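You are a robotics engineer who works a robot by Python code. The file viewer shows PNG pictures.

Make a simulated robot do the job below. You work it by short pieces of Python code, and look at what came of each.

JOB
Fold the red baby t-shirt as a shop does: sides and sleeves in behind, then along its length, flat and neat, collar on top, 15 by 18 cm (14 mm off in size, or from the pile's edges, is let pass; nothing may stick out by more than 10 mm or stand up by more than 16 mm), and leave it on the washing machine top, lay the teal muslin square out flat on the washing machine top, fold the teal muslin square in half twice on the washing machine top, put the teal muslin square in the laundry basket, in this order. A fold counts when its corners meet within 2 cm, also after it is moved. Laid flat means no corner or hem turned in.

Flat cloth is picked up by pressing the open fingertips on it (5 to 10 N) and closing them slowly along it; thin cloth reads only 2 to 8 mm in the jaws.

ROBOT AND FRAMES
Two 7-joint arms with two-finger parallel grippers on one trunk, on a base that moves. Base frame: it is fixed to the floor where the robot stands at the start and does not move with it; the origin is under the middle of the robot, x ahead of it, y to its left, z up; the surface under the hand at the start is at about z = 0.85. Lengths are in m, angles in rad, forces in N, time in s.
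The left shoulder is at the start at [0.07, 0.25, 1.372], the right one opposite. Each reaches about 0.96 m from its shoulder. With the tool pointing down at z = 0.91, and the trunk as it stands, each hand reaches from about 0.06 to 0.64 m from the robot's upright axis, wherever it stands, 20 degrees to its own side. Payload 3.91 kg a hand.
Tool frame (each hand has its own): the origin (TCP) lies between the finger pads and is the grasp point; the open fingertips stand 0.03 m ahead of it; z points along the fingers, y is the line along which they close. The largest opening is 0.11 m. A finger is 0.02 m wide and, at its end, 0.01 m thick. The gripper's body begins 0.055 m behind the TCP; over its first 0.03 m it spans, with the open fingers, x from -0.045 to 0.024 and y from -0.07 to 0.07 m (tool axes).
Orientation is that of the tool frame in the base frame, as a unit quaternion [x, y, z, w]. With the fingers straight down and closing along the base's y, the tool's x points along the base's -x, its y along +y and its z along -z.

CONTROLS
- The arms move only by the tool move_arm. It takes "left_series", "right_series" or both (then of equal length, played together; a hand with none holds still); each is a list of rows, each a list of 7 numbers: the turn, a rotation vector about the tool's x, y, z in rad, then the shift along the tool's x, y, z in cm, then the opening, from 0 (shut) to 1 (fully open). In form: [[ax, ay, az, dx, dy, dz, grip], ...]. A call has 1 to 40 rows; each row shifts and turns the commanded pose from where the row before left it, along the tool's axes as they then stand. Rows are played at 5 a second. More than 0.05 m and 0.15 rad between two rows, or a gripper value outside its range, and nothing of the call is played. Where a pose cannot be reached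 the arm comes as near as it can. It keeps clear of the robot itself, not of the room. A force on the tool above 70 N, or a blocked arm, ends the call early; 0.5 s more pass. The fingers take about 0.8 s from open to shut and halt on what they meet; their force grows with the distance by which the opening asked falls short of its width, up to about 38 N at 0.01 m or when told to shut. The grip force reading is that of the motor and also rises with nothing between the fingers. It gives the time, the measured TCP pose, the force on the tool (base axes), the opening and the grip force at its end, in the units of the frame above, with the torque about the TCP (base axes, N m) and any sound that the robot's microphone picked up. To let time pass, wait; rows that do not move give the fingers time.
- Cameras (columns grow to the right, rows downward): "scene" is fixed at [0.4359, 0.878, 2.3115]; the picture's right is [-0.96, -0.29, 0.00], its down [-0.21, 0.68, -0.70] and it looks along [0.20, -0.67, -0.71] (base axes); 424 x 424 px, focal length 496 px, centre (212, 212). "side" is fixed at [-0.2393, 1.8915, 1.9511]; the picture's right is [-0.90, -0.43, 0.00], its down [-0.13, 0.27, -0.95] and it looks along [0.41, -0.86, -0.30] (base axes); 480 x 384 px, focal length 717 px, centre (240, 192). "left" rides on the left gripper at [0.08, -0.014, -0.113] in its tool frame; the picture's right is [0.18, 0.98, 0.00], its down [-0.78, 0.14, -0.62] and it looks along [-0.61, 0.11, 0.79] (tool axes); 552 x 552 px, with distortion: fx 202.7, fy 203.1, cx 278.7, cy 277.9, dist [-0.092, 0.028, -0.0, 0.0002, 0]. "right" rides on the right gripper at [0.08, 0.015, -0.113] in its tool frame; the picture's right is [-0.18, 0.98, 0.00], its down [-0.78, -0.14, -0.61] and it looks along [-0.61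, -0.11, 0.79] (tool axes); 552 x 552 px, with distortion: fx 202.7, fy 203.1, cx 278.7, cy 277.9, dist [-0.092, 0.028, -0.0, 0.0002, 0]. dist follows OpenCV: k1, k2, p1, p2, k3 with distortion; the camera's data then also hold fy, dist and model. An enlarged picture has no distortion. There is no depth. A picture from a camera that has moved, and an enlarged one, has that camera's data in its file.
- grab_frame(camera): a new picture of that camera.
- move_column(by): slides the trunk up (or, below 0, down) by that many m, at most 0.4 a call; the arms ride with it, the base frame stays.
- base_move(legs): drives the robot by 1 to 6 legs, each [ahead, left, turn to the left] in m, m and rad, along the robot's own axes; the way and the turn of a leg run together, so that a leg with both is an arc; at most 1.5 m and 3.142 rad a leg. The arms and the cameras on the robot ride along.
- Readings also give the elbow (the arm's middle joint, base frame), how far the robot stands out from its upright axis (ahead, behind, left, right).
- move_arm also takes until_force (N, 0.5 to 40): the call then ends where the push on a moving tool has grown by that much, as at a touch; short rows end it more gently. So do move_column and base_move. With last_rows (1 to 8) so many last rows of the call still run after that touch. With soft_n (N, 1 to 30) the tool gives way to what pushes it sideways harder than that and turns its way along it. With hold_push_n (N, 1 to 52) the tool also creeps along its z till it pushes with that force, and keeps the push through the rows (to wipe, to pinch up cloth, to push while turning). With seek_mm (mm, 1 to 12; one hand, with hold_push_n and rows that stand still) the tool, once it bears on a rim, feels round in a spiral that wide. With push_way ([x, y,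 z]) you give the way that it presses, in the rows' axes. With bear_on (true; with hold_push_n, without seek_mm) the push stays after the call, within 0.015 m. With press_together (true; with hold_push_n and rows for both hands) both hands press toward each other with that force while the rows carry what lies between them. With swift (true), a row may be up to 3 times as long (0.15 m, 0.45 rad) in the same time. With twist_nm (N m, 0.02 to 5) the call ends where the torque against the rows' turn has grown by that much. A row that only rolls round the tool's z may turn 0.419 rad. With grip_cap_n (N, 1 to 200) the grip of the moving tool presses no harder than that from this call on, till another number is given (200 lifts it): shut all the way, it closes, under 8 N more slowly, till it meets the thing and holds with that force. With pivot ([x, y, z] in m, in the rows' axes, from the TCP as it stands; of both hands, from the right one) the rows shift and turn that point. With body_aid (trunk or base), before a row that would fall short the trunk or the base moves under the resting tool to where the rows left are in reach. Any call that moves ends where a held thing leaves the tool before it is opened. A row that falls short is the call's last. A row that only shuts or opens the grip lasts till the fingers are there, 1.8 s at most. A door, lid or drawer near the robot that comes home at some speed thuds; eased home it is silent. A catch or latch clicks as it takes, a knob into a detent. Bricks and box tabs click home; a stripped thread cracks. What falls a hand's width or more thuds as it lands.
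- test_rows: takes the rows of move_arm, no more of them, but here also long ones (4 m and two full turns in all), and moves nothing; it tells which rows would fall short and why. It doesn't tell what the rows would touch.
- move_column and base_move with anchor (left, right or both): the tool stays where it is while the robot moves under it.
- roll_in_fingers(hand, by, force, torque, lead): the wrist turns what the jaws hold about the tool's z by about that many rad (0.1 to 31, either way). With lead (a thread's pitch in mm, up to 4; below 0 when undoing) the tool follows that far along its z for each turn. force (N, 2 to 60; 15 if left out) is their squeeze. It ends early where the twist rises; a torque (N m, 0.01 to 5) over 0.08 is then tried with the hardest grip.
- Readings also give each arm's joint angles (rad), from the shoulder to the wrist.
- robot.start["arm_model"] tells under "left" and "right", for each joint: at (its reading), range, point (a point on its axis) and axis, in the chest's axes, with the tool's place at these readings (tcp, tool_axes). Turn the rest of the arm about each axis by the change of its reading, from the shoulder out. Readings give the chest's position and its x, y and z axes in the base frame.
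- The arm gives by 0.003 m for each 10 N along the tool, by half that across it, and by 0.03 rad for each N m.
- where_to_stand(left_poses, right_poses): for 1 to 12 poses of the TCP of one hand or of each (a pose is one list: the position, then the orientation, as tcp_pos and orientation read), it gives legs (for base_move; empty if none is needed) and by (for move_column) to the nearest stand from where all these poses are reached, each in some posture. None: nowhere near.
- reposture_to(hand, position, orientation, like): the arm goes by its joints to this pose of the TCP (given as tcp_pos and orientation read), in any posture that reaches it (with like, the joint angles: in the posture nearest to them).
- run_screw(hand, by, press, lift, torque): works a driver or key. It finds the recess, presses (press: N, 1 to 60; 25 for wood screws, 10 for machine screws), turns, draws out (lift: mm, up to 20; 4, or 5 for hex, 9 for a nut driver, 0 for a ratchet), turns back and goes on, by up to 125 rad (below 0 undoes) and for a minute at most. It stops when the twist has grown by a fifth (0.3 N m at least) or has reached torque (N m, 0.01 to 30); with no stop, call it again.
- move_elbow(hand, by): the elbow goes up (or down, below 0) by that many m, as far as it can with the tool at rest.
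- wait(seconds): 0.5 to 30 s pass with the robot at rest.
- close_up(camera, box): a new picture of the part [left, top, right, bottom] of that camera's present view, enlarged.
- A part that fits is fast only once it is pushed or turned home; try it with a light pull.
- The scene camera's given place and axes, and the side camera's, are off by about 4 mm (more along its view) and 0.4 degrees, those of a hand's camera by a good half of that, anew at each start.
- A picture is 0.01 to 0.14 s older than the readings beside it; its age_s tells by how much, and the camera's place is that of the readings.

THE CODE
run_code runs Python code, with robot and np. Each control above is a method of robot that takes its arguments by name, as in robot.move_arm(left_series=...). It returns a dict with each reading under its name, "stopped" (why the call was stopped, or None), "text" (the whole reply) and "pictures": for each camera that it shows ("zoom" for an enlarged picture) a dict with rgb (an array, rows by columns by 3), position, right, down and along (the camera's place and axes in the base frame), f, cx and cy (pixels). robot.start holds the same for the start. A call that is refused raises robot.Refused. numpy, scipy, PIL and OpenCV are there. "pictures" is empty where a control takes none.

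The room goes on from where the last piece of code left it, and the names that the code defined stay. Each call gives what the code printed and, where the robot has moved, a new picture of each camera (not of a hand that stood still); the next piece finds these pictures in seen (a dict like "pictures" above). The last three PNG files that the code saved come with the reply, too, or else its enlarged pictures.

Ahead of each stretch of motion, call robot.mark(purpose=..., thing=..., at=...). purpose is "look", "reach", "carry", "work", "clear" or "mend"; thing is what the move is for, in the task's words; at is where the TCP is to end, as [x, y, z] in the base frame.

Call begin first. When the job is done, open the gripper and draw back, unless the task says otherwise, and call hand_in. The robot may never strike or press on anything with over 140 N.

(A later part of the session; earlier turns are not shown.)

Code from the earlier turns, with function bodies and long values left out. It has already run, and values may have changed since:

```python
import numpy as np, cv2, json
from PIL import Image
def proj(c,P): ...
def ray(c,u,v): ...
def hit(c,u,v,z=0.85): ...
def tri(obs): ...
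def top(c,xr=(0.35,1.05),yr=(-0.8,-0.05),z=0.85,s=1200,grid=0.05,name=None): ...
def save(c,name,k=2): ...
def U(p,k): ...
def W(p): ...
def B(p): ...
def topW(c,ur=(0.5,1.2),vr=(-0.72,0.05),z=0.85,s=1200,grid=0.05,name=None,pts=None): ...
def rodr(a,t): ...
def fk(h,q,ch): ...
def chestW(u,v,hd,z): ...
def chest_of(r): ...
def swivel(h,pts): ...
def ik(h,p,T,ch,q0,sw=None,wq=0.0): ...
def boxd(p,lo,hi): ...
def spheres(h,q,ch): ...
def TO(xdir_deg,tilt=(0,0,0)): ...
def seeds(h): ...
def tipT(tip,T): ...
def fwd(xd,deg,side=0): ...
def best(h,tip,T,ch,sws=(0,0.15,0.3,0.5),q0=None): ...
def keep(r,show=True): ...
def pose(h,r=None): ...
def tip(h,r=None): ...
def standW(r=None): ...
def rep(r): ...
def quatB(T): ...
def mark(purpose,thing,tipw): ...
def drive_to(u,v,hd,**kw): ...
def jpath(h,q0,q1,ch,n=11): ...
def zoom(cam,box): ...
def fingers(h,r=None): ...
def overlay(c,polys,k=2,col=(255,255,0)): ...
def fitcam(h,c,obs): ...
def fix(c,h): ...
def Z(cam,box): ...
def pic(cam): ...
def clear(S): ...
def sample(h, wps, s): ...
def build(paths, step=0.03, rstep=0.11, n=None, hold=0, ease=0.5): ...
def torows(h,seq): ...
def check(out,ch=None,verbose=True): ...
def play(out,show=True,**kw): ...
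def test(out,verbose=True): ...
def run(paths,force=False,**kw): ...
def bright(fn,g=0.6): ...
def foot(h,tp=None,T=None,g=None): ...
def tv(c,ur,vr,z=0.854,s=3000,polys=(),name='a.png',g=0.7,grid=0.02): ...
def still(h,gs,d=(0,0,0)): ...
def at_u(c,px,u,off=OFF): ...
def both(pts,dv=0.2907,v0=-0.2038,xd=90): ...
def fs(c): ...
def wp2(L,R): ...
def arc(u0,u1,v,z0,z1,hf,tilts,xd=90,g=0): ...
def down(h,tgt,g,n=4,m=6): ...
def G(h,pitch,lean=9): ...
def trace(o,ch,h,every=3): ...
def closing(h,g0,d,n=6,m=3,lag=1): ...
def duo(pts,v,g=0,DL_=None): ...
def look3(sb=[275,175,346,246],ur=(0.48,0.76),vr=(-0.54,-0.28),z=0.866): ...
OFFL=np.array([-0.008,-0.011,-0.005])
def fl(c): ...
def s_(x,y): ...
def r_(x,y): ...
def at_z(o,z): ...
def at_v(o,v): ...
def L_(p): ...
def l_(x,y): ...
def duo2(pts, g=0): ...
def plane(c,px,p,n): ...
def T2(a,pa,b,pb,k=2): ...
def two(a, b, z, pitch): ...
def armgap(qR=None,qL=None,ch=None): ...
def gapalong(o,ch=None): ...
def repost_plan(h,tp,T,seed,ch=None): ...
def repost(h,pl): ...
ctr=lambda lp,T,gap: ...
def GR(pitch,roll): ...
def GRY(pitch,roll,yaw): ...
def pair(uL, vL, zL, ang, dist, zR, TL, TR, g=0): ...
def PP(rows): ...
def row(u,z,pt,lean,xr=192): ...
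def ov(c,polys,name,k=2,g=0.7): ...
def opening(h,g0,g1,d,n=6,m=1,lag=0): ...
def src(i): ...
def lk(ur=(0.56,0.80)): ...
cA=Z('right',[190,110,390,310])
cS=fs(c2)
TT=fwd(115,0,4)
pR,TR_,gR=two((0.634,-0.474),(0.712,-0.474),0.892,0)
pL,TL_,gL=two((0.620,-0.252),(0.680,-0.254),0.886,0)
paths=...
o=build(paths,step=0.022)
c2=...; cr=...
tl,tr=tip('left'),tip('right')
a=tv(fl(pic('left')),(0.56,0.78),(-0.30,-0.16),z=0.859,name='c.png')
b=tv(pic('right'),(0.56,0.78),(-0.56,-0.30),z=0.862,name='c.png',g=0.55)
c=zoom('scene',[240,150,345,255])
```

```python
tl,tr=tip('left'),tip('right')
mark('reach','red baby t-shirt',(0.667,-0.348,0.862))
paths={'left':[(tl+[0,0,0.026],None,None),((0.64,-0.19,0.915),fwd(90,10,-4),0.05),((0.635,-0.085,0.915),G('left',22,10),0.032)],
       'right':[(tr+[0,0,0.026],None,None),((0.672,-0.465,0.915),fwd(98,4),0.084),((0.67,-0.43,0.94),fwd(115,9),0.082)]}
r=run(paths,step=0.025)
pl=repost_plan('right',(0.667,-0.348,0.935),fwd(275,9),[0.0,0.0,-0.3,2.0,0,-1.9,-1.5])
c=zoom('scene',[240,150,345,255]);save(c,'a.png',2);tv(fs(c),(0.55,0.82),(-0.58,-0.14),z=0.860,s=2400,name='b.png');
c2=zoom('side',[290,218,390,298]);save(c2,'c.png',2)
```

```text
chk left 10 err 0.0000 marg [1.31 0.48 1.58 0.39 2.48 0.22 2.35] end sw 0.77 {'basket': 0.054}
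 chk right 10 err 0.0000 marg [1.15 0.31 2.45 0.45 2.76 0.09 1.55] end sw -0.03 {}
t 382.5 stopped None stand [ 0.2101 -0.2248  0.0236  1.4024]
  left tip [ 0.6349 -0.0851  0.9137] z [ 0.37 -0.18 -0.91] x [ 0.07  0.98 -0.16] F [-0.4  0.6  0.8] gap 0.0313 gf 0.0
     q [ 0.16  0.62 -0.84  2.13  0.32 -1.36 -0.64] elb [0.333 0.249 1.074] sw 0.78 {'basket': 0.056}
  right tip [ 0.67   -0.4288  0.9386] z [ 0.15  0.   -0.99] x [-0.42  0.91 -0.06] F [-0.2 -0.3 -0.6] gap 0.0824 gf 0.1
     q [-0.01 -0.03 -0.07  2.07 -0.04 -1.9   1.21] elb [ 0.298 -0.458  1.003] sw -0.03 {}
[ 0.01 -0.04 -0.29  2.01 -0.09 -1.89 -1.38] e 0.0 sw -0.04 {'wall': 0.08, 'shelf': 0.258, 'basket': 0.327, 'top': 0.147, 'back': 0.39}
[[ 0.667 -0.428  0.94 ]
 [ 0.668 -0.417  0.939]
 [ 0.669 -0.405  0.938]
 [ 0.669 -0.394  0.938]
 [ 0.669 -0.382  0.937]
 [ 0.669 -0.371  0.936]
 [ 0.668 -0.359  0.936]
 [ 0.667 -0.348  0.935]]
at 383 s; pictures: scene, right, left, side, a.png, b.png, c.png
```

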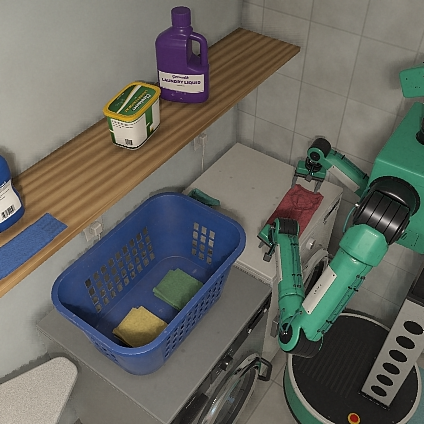

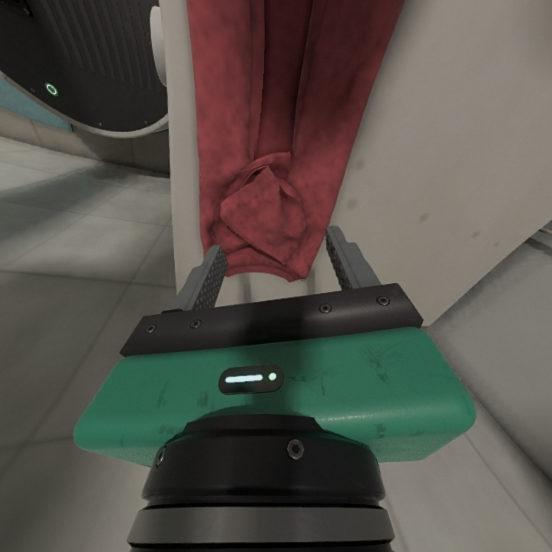

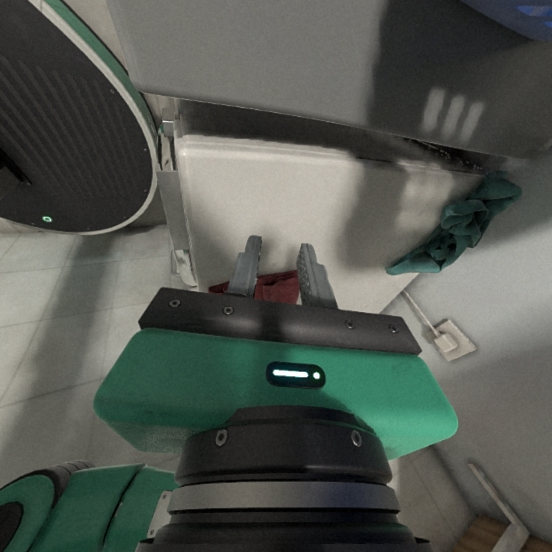

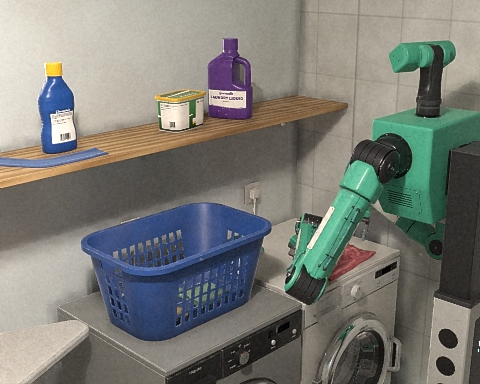

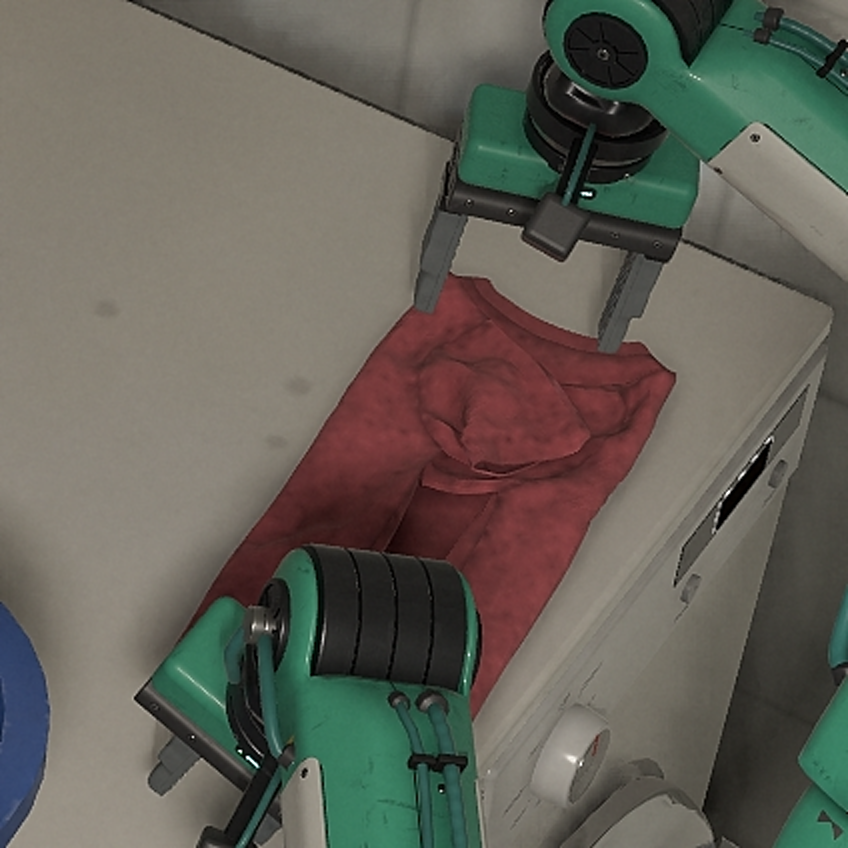

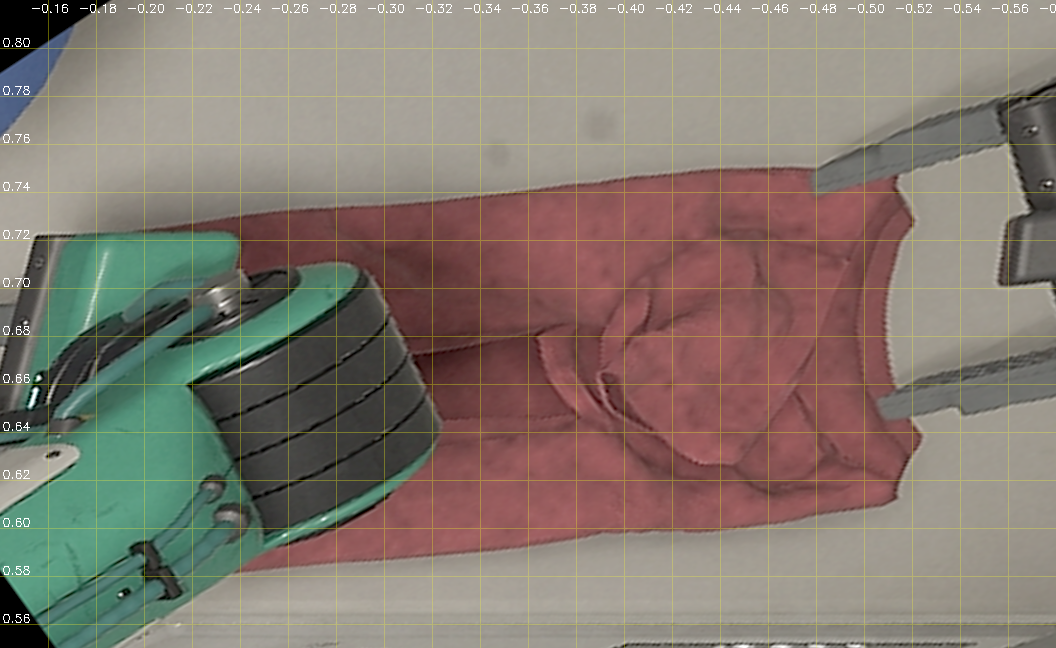

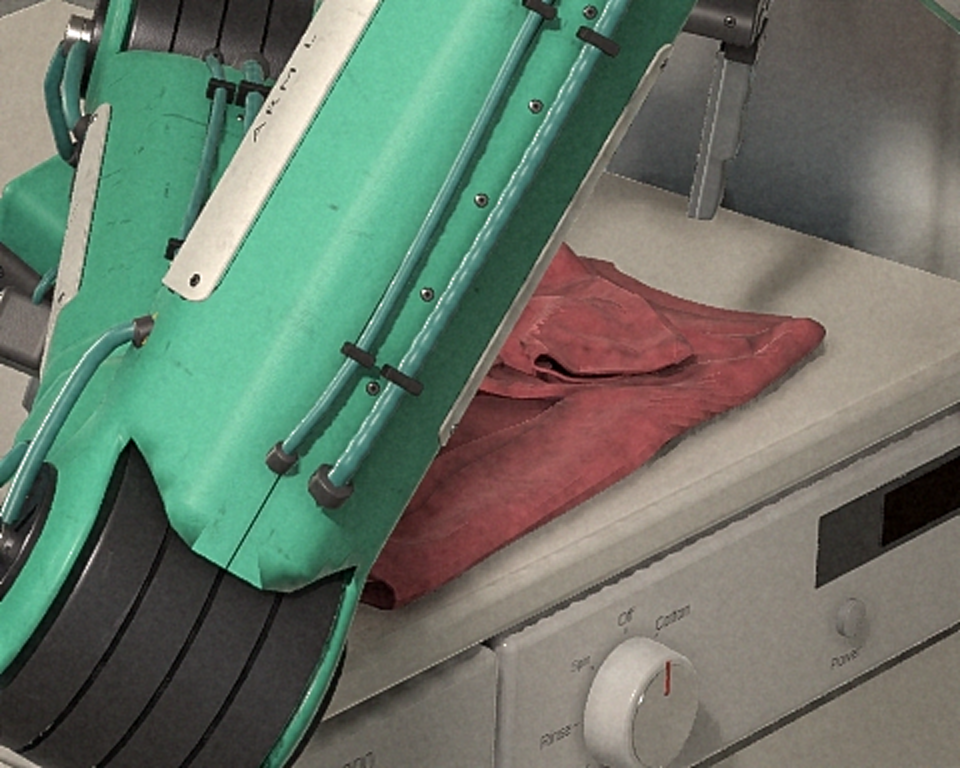

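```python
r=repost('right',pl)
TP=fwd(275,0)
r=run({'right':[((0.6665,-0.348,0.895),fwd(275,2),0.082),((0.6665,-0.348,0.863),TP,0.082)]},step=0.018,show=False)
r=play({'right':still('right',[0.082]*5)},hold_push_n=4)
c=zoom('scene',[240,150,345,255]);tv(fs(c),(0.55,0.82),(-0.58,-0.14),z=0.860,s=2400,polys=foot('right'),name='b.png');
z=tip('right')[2]
P={'right':[((0.705,-0.352,z),fwd(270,0),0.082),((0.742,-0.372,z),fwd(245,0),0.082),((0.755,-0.392,z),fwd(210,0),0.082),((0.748,-0.398,z),fwd(180,0),0.082)]}
o=build(P,step=0.012,rstep=0.065);print(check(o),test(o,False))
```

```text
t 386.8 stopped None stand [ 0.2101 -0.2248  0.0236  1.4015]
  left tip [ 0.6348 -0.0848  0.9136] z [ 0.37 -0.18 -0.91] x [ 0.07  0.98 -0.16] F [-0.5  0.5  0.6] gap 0.0313 gf 0.1
     q [ 0.16  0.62 -0.84  2.13  0.32 -1.36 -0.64] elb [0.334 0.249 1.074] sw 0.78 {'basket': 0.056}
  right tip [ 0.6677 -0.3481  0.9348] z [ 0.16  0.   -0.99] x [ 0.08 -1.    0.01] F [-0.1 -0.  -0.3] gap 0.0824 gf 0.0
     q [ 0.01 -0.05 -0.28  2.02 -0.1  -1.89 -1.39] elb [ 0.305 -0.444  1.003] sw -0.06 {}
 chk right 5 err 0.0000 marg [1.17 0.34 2.3  0.54 2.78 0.11 1.6 ] end sw -0.06 {}
t 389.5 stopped None stand [ 0.2101 -0.2248  0.0236  1.4026]
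  left tip [ 0.6346 -0.0847  0.9136] z [ 0.37 -0.18 -0.91] x [ 0.07  0.98 -0.16] F [-0.1  1.1  0.6] gap 0.0313 gf 0.0
     q [ 0.16  0.62 -0.84  2.13  0.32 -1.36 -0.64] elb [0.333 0.249 1.075] sw 0.78 {'basket': 0.056}
  right tip [ 0.666  -0.3475  0.8602] z [ 0.  0. -1.] x [ 0.09 -1.   -0.  ] F [-0.9 -0.2  3.9] gap 0.0824 gf 0.1
     q [ 0.03 -0.06 -0.24  1.79 -0.06 -1.83 -1.4 ] elb [ 0.312 -0.44   1.005] sw -0.07 {}
 chk right 33 err 0.0000 marg [1.2  0.03 2.31 0.75 2.45 0.18 1.6 ] end sw -0.50 {}
True True
at 390 s; pictures: scene, right, side, b.png
```

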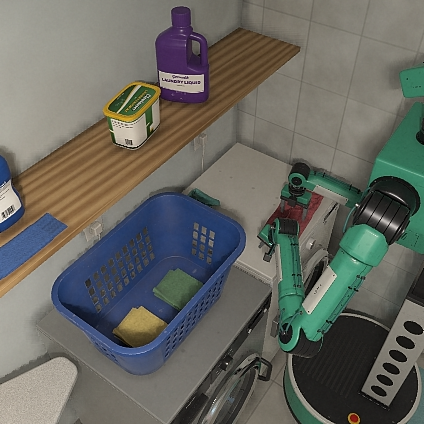

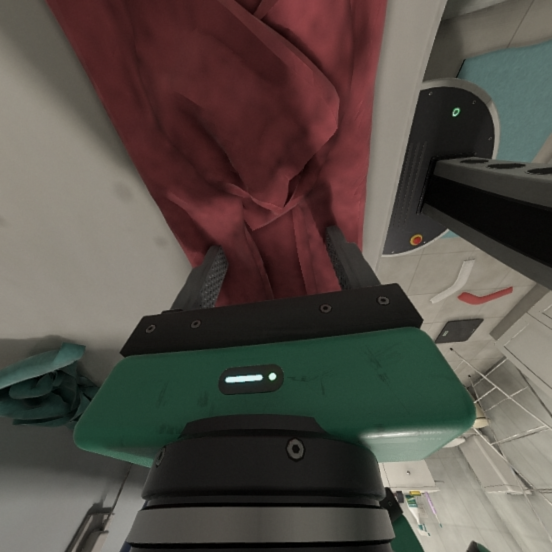

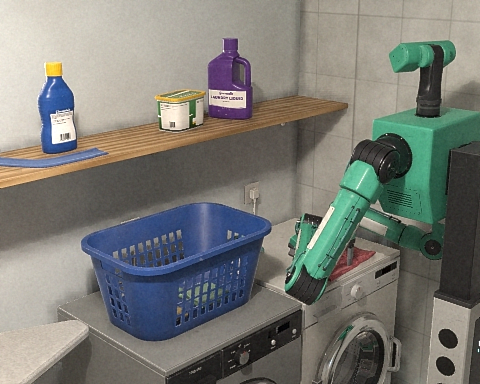

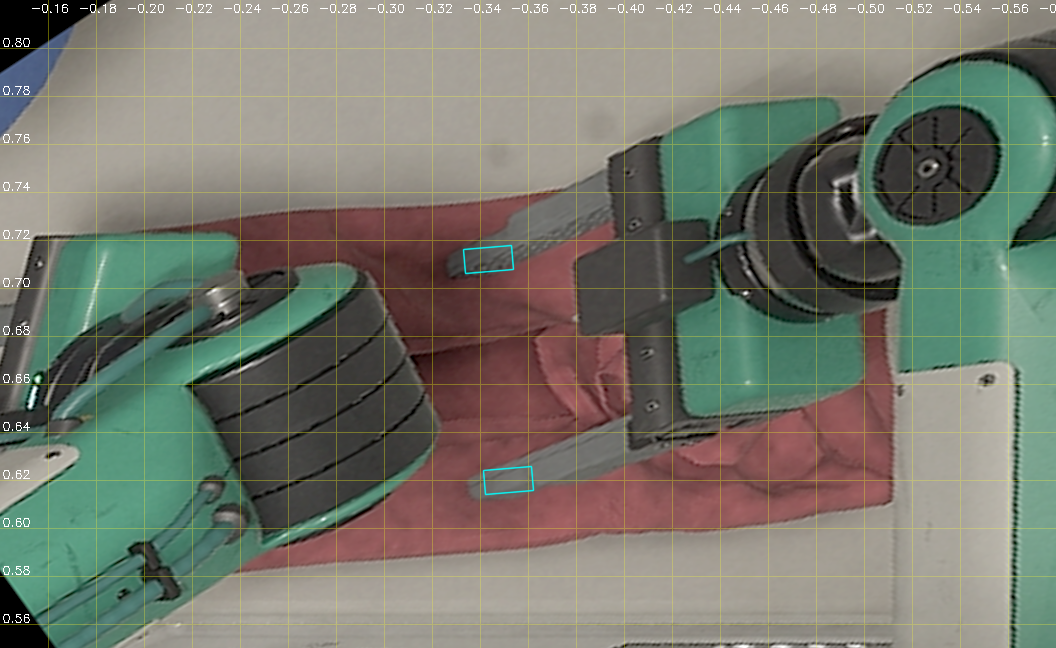

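```python
mark('work','red baby t-shirt',(0.712,-0.398,z))
r=play(o,hold_push_n=4)
c2=zoom('scene',[225,155,345,275]);tv(fs(c2),(0.52,0.96),(-0.56,-0.24),z=0.860,s=2200,polys=foot('right'),name='a.png')
tv(pic('right'),(0.52,0.80),(-0.52,-0.28),z=0.862,s=3000,name='b.png');
```

```text
t 396.6 stopped None stand [ 0.2101 -0.2248  0.0236  1.4021]
  left tip [ 0.6345 -0.0848  0.9135] z [ 0.37 -0.18 -0.91] x [ 0.07  0.98 -0.16] F [-0.2  0.5  0.5] gap 0.0313 gf 0.0
     q [ 0.16  0.62 -0.84  2.13  0.32 -1.36 -0.64] elb [0.333 0.25  1.074] sw 0.78 {'basket': 0.056}
  right tip [ 0.748  -0.3987  0.8602] z [-0.01  0.   -1.  ] x [-1.   -0.    0.01] F [ 0.6 -0.3  4.1] gap 0.0824 gf 0.1
     q [ 0.2  -0.2   0.05  1.59 -0.21 -1.79 -0.04] elb [ 0.381 -0.392  1.022] sw -0.24 {}
at 397 s; pictures: scene, right, side, a.png, b.png
```

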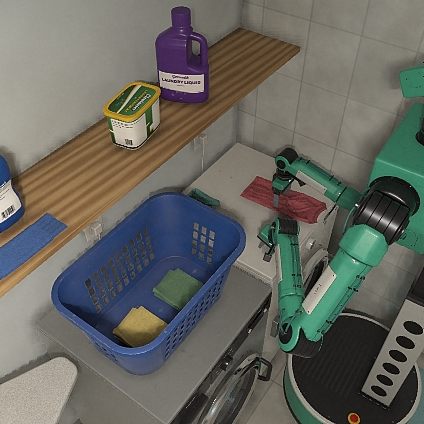

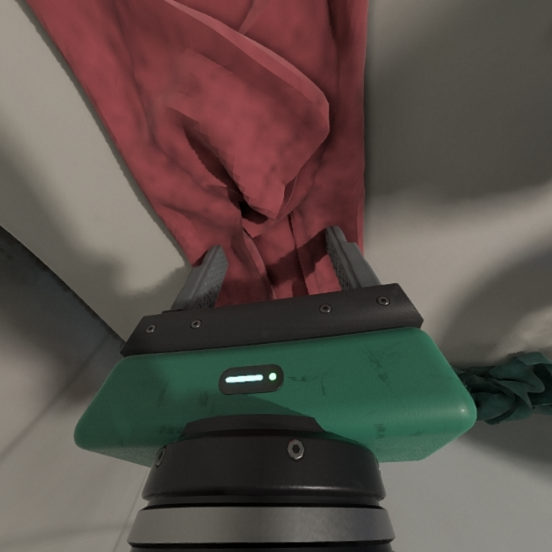

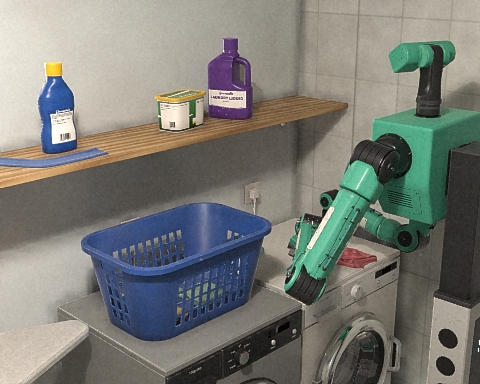

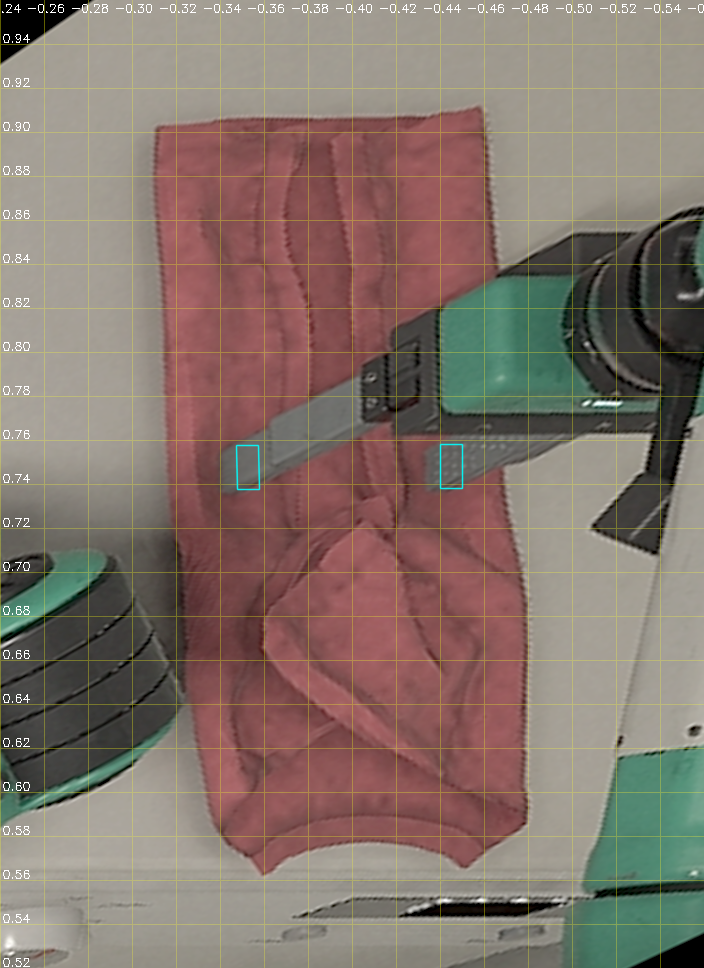

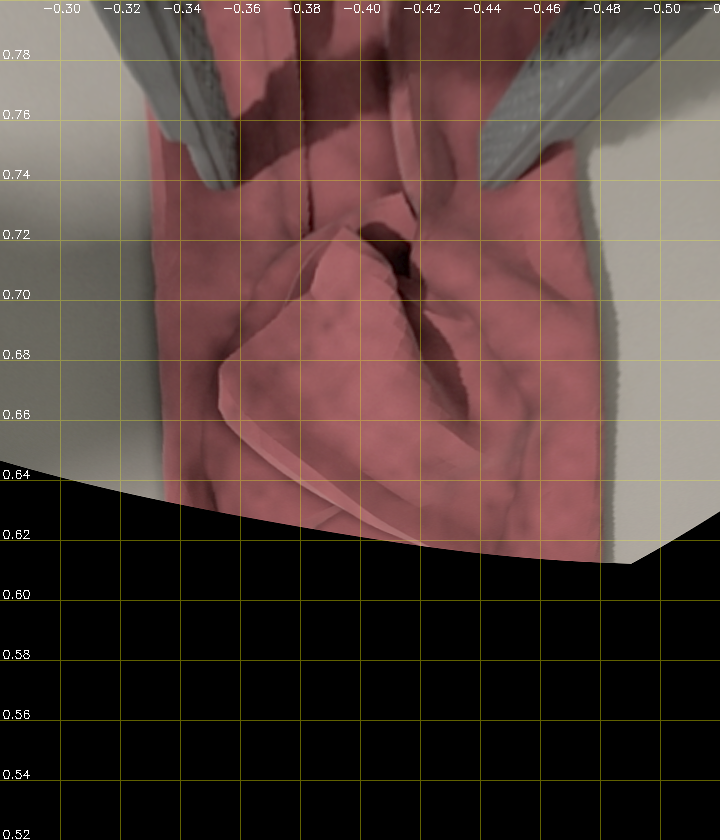

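```python
z=tip('right')[2]
r=run({'right':[((0.735,-0.398,z),fwd(177,0),0.082),((0.718,-0.398,z),fwd(176.5,0),0.082)]},step=0.010,rstep=0.05,hold_push_n=4,show=False)
mark('reach','red baby t-shirt',(0.852,-0.449,0.86))
r=run({'right':[((0.719,-0.398,0.888),fwd(178,1),0.082),((0.745,-0.40,0.93),fwd(190,6),0.06)]},step=0.025)
pl=repost_plan('right',(0.850,-0.449,0.925),G('right',4,0),[0.4,-0.1,0.1,1.5,-0.1,-1.8,-1.5])
c2=zoom('scene',[225,155,345,275]);tv(fs(c2),(0.50,0.92),(-0.56,-0.24),z=0.859,s=2400,name='a.png');
```

```text
chk right 4 err 0.0000 marg [1.29 0.18 2.5  0.84 2.63 0.21 2.98] end sw -0.28 {}
 chk right 4 err 0.0000 marg [1.29 0.21 2.53 0.72 2.67 0.12 2.86] end sw -0.14 {}
t 399.1 stopped None stand [ 0.2101 -0.2248  0.0236  1.4018]
  left tip [ 0.6349 -0.085   0.9135] z [ 0.37 -0.18 -0.91] x [ 0.07  0.98 -0.16] F [-0.2  0.   0.7] gap 0.0313 gf 0.0
     q [ 0.16  0.62 -0.84  2.13  0.32 -1.36 -0.64] elb [0.333 0.25  1.074] sw 0.78 {'basket': 0.056}
  right tip [ 0.7448 -0.4002  0.9279] z [ 0.1 -0.  -1. ] x [-0.98 -0.17 -0.09] F [ 0.2  0.2 -0.3] gap 0.06 gf 0.1
     q [ 0.18 -0.14 -0.04  1.8  -0.14 -1.89 -0.14] elb [ 0.376 -0.414  1.016] sw -0.14 {}
[ 0.45 -0.06  0.06  1.43 -0.08 -1.81 -1.6 ] e 0.0 sw -0.09 {'wall': 0.066, 'shelf': 0.181, 'basket': 0.354, 'top': 0.14, 'back': 0.199}
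[[ 0.743 -0.399  0.93 ]
 [ 0.759 -0.406  0.927]
 [ 0.775 -0.412  0.925]
 [ 0.79  -0.419  0.924]
 [ 0.806 -0.427  0.923]
 [ 0.821 -0.434  0.923]
 [ 0.836 -0.442  0.924]
 [ 0.85  -0.449  0.925]]
at 399 s; pictures: scene, right, side, a.png
```

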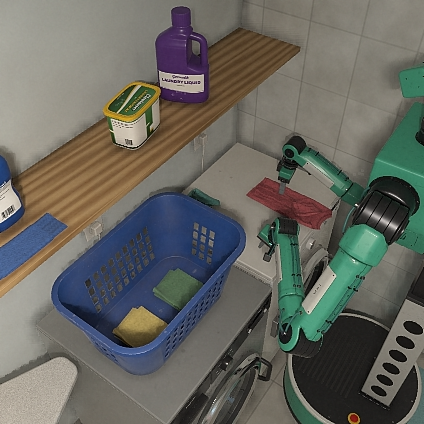

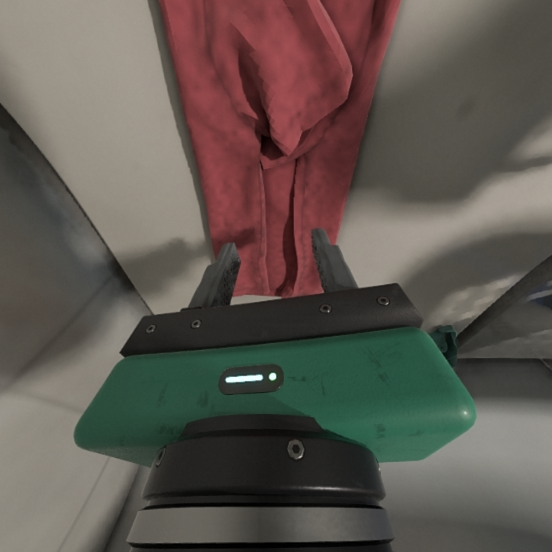

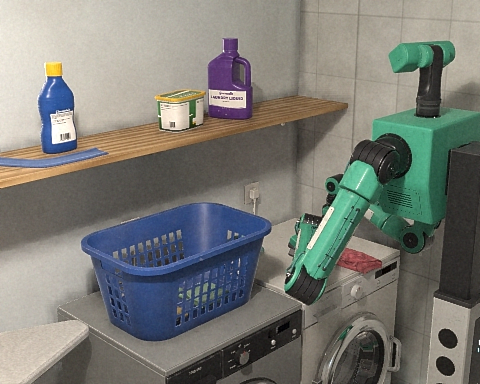

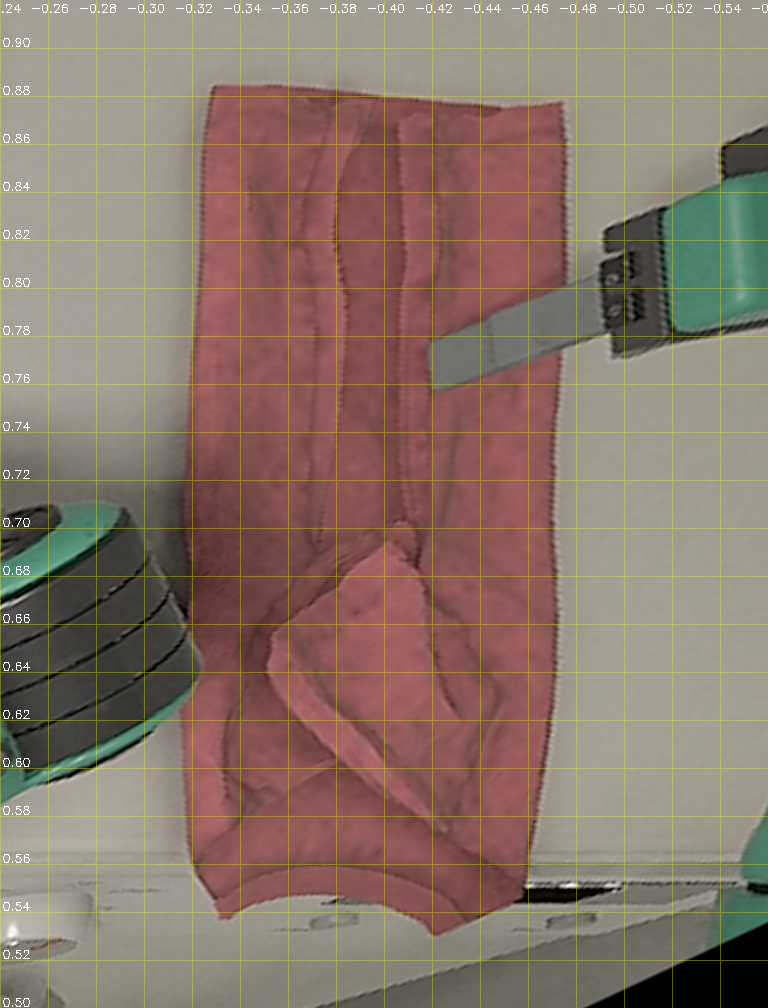

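```python
pl=repost_plan('right',(0.850,-0.456,0.925),G('right',4,0),[0.4,-0.1,0.1,1.5,-0.1,-1.8,-1.5])
r=repost('right',pl)
P={'left':[((0.73,-0.22,0.925),G('left',12,11),0.028),((0.83,-0.338,0.912),G('left',2,11),0.026),((0.848,-0.363,0.882),G('left',0,10),0.026)],
   'right':[((0.851,-0.456,0.915),G('right',2,0),0.04),((0.852,-0.456,0.90),G('right',0,0),0.028),((0.852,-0.456,0.885),G('right',0,0),0.026)]}
o=build(P,step=0.025);print(check(o),test(o,False),gapalong(o))
```

```text
[ 0.45 -0.05  0.07  1.43 -0.08 -1.81 -1.61] e 0.0 sw -0.08 {'wall': 0.059, 'shelf': 0.181, 'basket': 0.354, 'top': 0.14, 'back': 0.199}
[[ 0.743 -0.399  0.93 ]
 [ 0.759 -0.406  0.927]
 [ 0.775 -0.414  0.925]
 [ 0.79  -0.422  0.924]
 [ 0.806 -0.431  0.923]
 [ 0.821 -0.439  0.923]
 [ 0.836 -0.447  0.924]
 [ 0.85  -0.456  0.925]]
t 401.2 stopped None stand [ 0.2101 -0.2248  0.0236  1.4013]
  left tip [ 0.6347 -0.0852  0.9133] z [ 0.37 -0.18 -0.91] x [ 0.07  0.98 -0.16] F [-0.1  0.3  0.4] gap 0.0313 gf 0.1
     q [ 0.16  0.62 -0.84  2.14  0.32 -1.37 -0.64] elb [0.333 0.25  1.073] sw 0.78 {'basket': 0.056}
  right tip [ 0.8509 -0.4564  0.9251] z [ 0.07  0.   -1.  ] x [ 0. -1. -0.] F [-0.2  0.3 -0.1] gap 0.06 gf 0.0
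     q [ 0.45 -0.03  0.04  1.44 -0.04 -1.82 -1.58] elb [ 0.475 -0.454  1.05 ] sw -0.05 {'wall': 0.06}
 chk left 18 err 0.0000 marg [1.34 0.11 1.68 0.4  2.28 0.44 2.12] end sw 0.49 {'basket': 0.054}
 chk right 18 err 0.0000 marg [1.61 0.37 2.52 1.09 2.82 0.19 1.42] end sw -0.05 {'wall': 0.058}
True True [0.256 0.246 0.235 0.224 0.211 0.194 0.175 0.157 0.139 0.118 0.096 0.077 0.062 0.05  0.034 0.021 0.011 0.003]
at 401 s; pictures: scene, right, side
```

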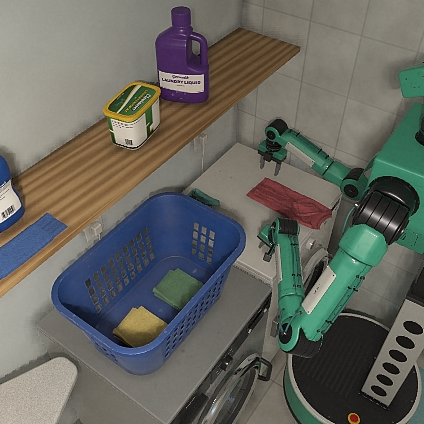

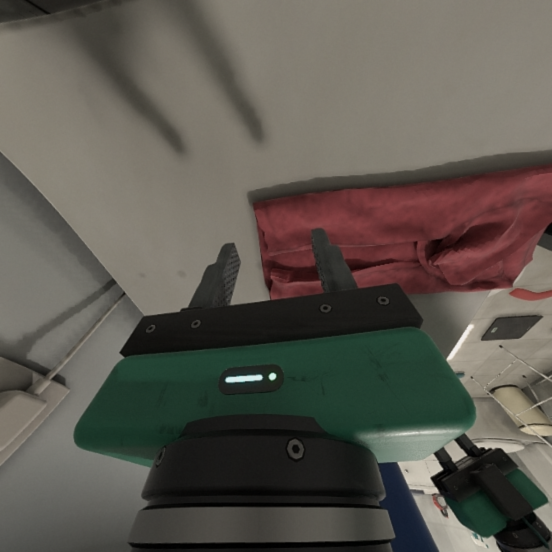

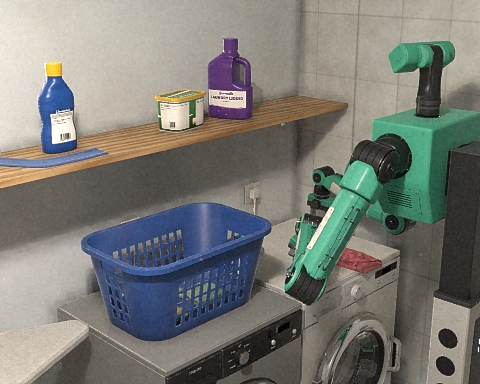

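```python
S0=fs(zoom('scene',[240,160,340,260]));R0=Z('right',[230,130,552,452])
tv(pic('right'),(0.50,0.92),(-0.52,-0.28),z=0.858,s=2400,name='a.png')
r=play(o)
cl=pic('left');cr=pic('right')
a=tv(fl(cl),(0.76,0.92),(-0.44,-0.28),z=0.859,s=4000,polys=[[np.array(p)-OFFL for p in P] for P in foot('left')],name='b.png');b=tv(cr,(0.76,0.92),(-0.52,-0.36),z=0.859,s=4000,polys=foot('right'),name='b.png');Image.fromarray(np.hstack([a,b])).save('b.png')
cl=Z('left',[200,170,360,330]);cr=Z('right',[200,170,360,330])
Image.fromarray(cv2.resize(np.hstack([cl['rgb'],cr['rgb']]),None,fx=1.4,fy=1.4)).save('c.png');bright('c.png',0.6)
```

```text
t 405.9 stopped None stand [ 0.2101 -0.2248  0.0236  1.4015]
  left tip [ 0.8499 -0.3626  0.8813] z [ 0.   -0.17 -0.99] x [-0.    0.99 -0.17] F [-0.5  0.8  0.4] gap 0.0255 gf 0.1
     q [ 0.83 -0.28 -0.86  0.7   0.58 -1.36 -0.86] elb [ 0.565 -0.089  1.155] sw 0.50 {}
  right tip [ 0.8509 -0.456   0.885 ] z [-0. -0. -1.] x [ 0. -1.  0.] F [-0.7  0.2 -0.3] gap 0.027 gf 0.1
     q [ 0.46 -0.03  0.03  1.31 -0.04 -1.77 -1.57] elb [ 0.481 -0.457  1.053] sw -0.04 {'wall': 0.061}
at 406 s; pictures: scene, right, left, side, a.png, b.png, c.png
```

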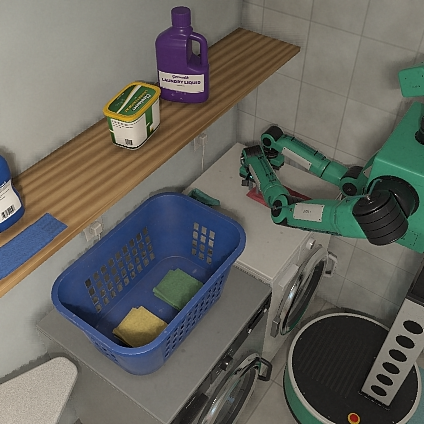

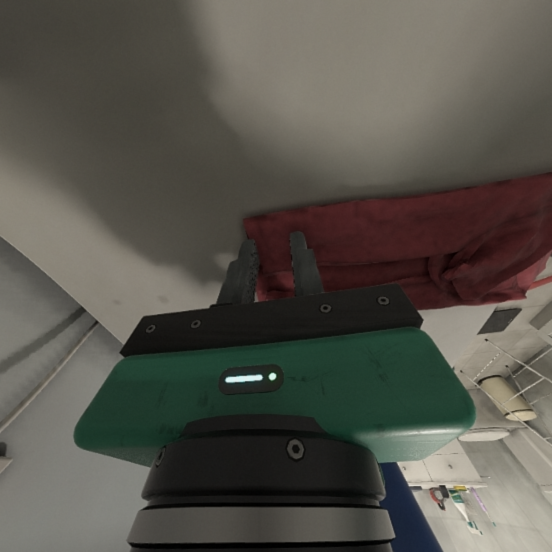

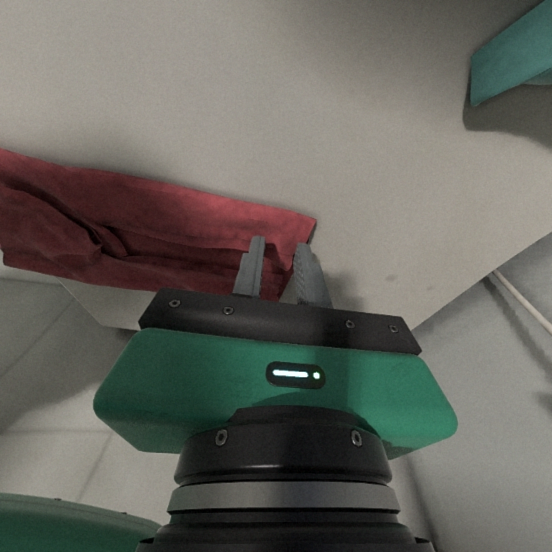

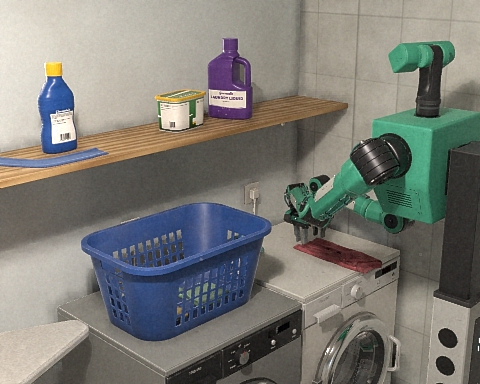

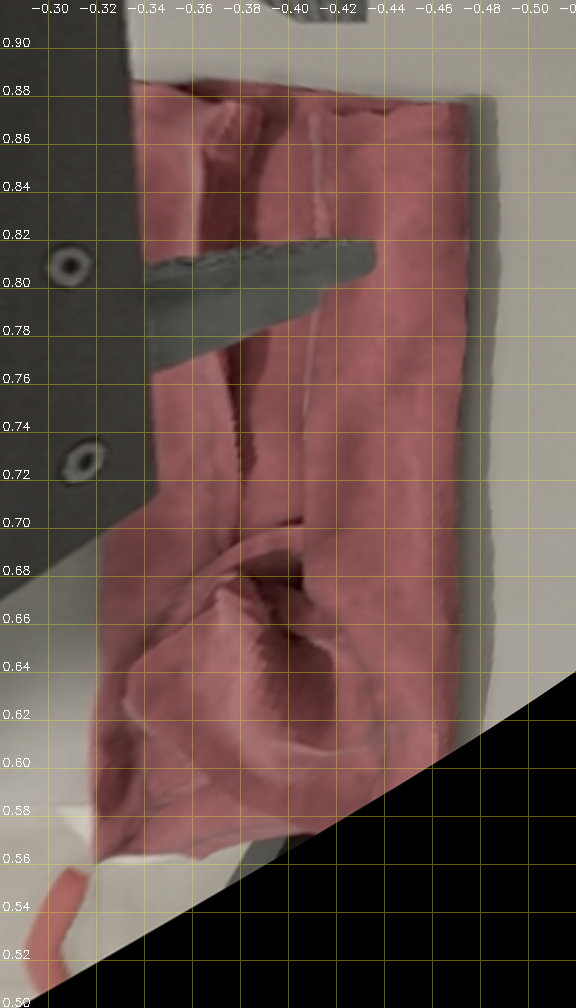

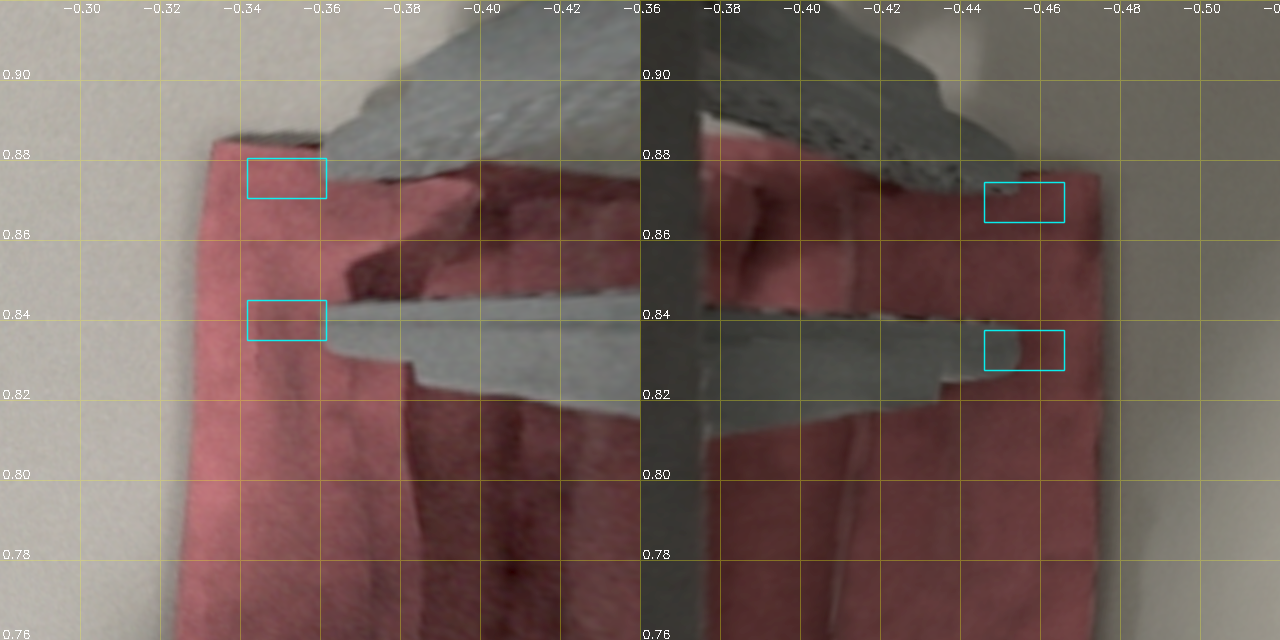

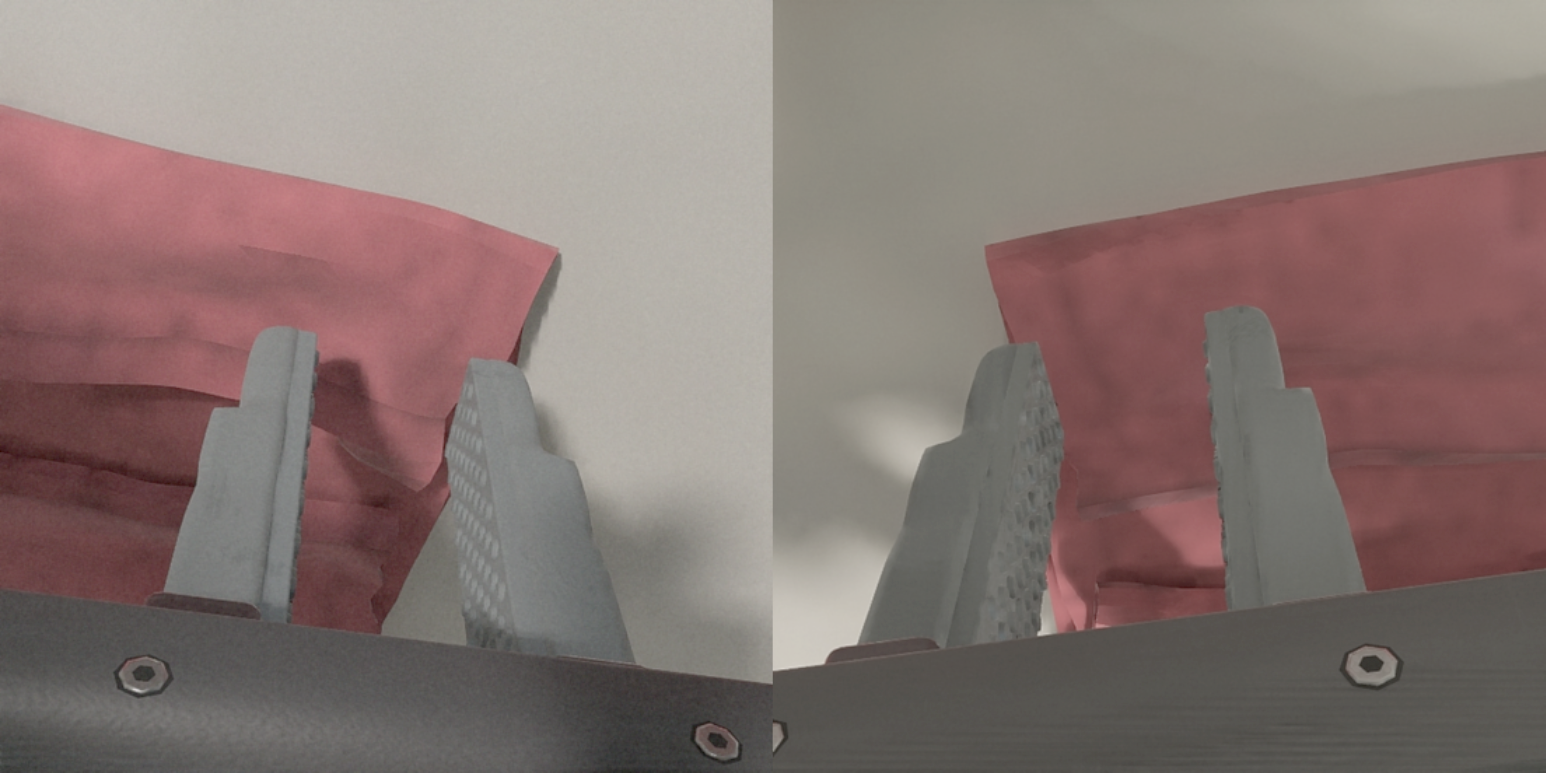

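```python
run({'left':[((0.848,-0.3626,0.859),G('left',0,10),0.026)],'right':[((0.8495,-0.456,0.8625),G('right',0,0),0.026)]},step=0.012,show=False,force=True)
play({'left':still('left',[0.026]*6),'right':still('right',[0.026]*6)},hold_push_n=6)
play({'left':closing('left',0.026,(-0.010,0,0),n=5,m=3),'right':closing('right',0.026,(-0.010,0,0),n=5,m=3)},hold_push_n=6)
cl=Z('left',[200,170,360,330]);cr=Z('right',[200,170,360,330])
Image.fromarray(cv2.resize(np.hstack([cl['rgb'],cr['rgb']]),None,fx=1.4,fy=1.4)).save('b.png');bright('b.png',0.6)
c2=zoom('side',[280,205,400,301]);save(c2,'c.png',2)
```

```text
chk left 3 err 0.0000 marg [1.99 0.09 1.71 0.55 2.27 0.68 2.09] end sw 0.50 {}
 chk right 3 err 0.0000 marg [1.61 0.38 2.53 1.22 2.82 0.26 1.43] end sw -0.04 {'wall': 0.059}
t 408.7 stopped None stand [ 0.2101 -0.2248  0.0236  1.4015]
  left tip [ 0.848  -0.3635  0.854 ] z [-0.01 -0.18 -0.98] x [-0.    0.98 -0.18] F [-1.2  0.3  5.9] gap 0.0255 gf 0.0
     q [ 0.84 -0.31 -0.85  0.58  0.59 -1.27 -0.91] elb [ 0.563 -0.1    1.159] sw 0.49 {'top': 0.076}
  right tip [ 0.8504 -0.456   0.8598] z [ 0.01 -0.   -1.  ] x [-0.01 -1.    0.  ] F [-0.3  0.4  5.9] gap 0.0241 gf 1.0
     q [ 0.45 -0.02  0.03  1.26 -0.04 -1.7  -1.56] elb [ 0.477 -0.457  1.051] sw -0.04 {'wall': 0.06}
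t 410.7 stopped None stand [ 0.2101 -0.2248  0.0236  1.4015]
  left tip [ 0.8387 -0.3636  0.8537] z [ 0.   -0.17 -0.98] x [ 0.    0.98 -0.17] F [1.3 1.1 6.8] gap 0.0023 gf 10.5
     q [ 0.8  -0.29 -0.87  0.66  0.57 -1.3  -0.88] elb [ 0.556 -0.092  1.147] sw 0.49 {'top': 0.076}
  right tip [ 0.8409 -0.4554  0.8593] z [ 0.01 -0.   -1.  ] x [-0. -1.  0.] F [ 1.2 -0.3  6.4] gap 0.0026 gf 9.5
     q [ 0.43 -0.02  0.03  1.3  -0.04 -1.71 -1.56] elb [ 0.467 -0.457  1.046] sw -0.04 {'wall': 0.06}
at 411 s; pictures: scene, right, left, side, b.png, c.png
```

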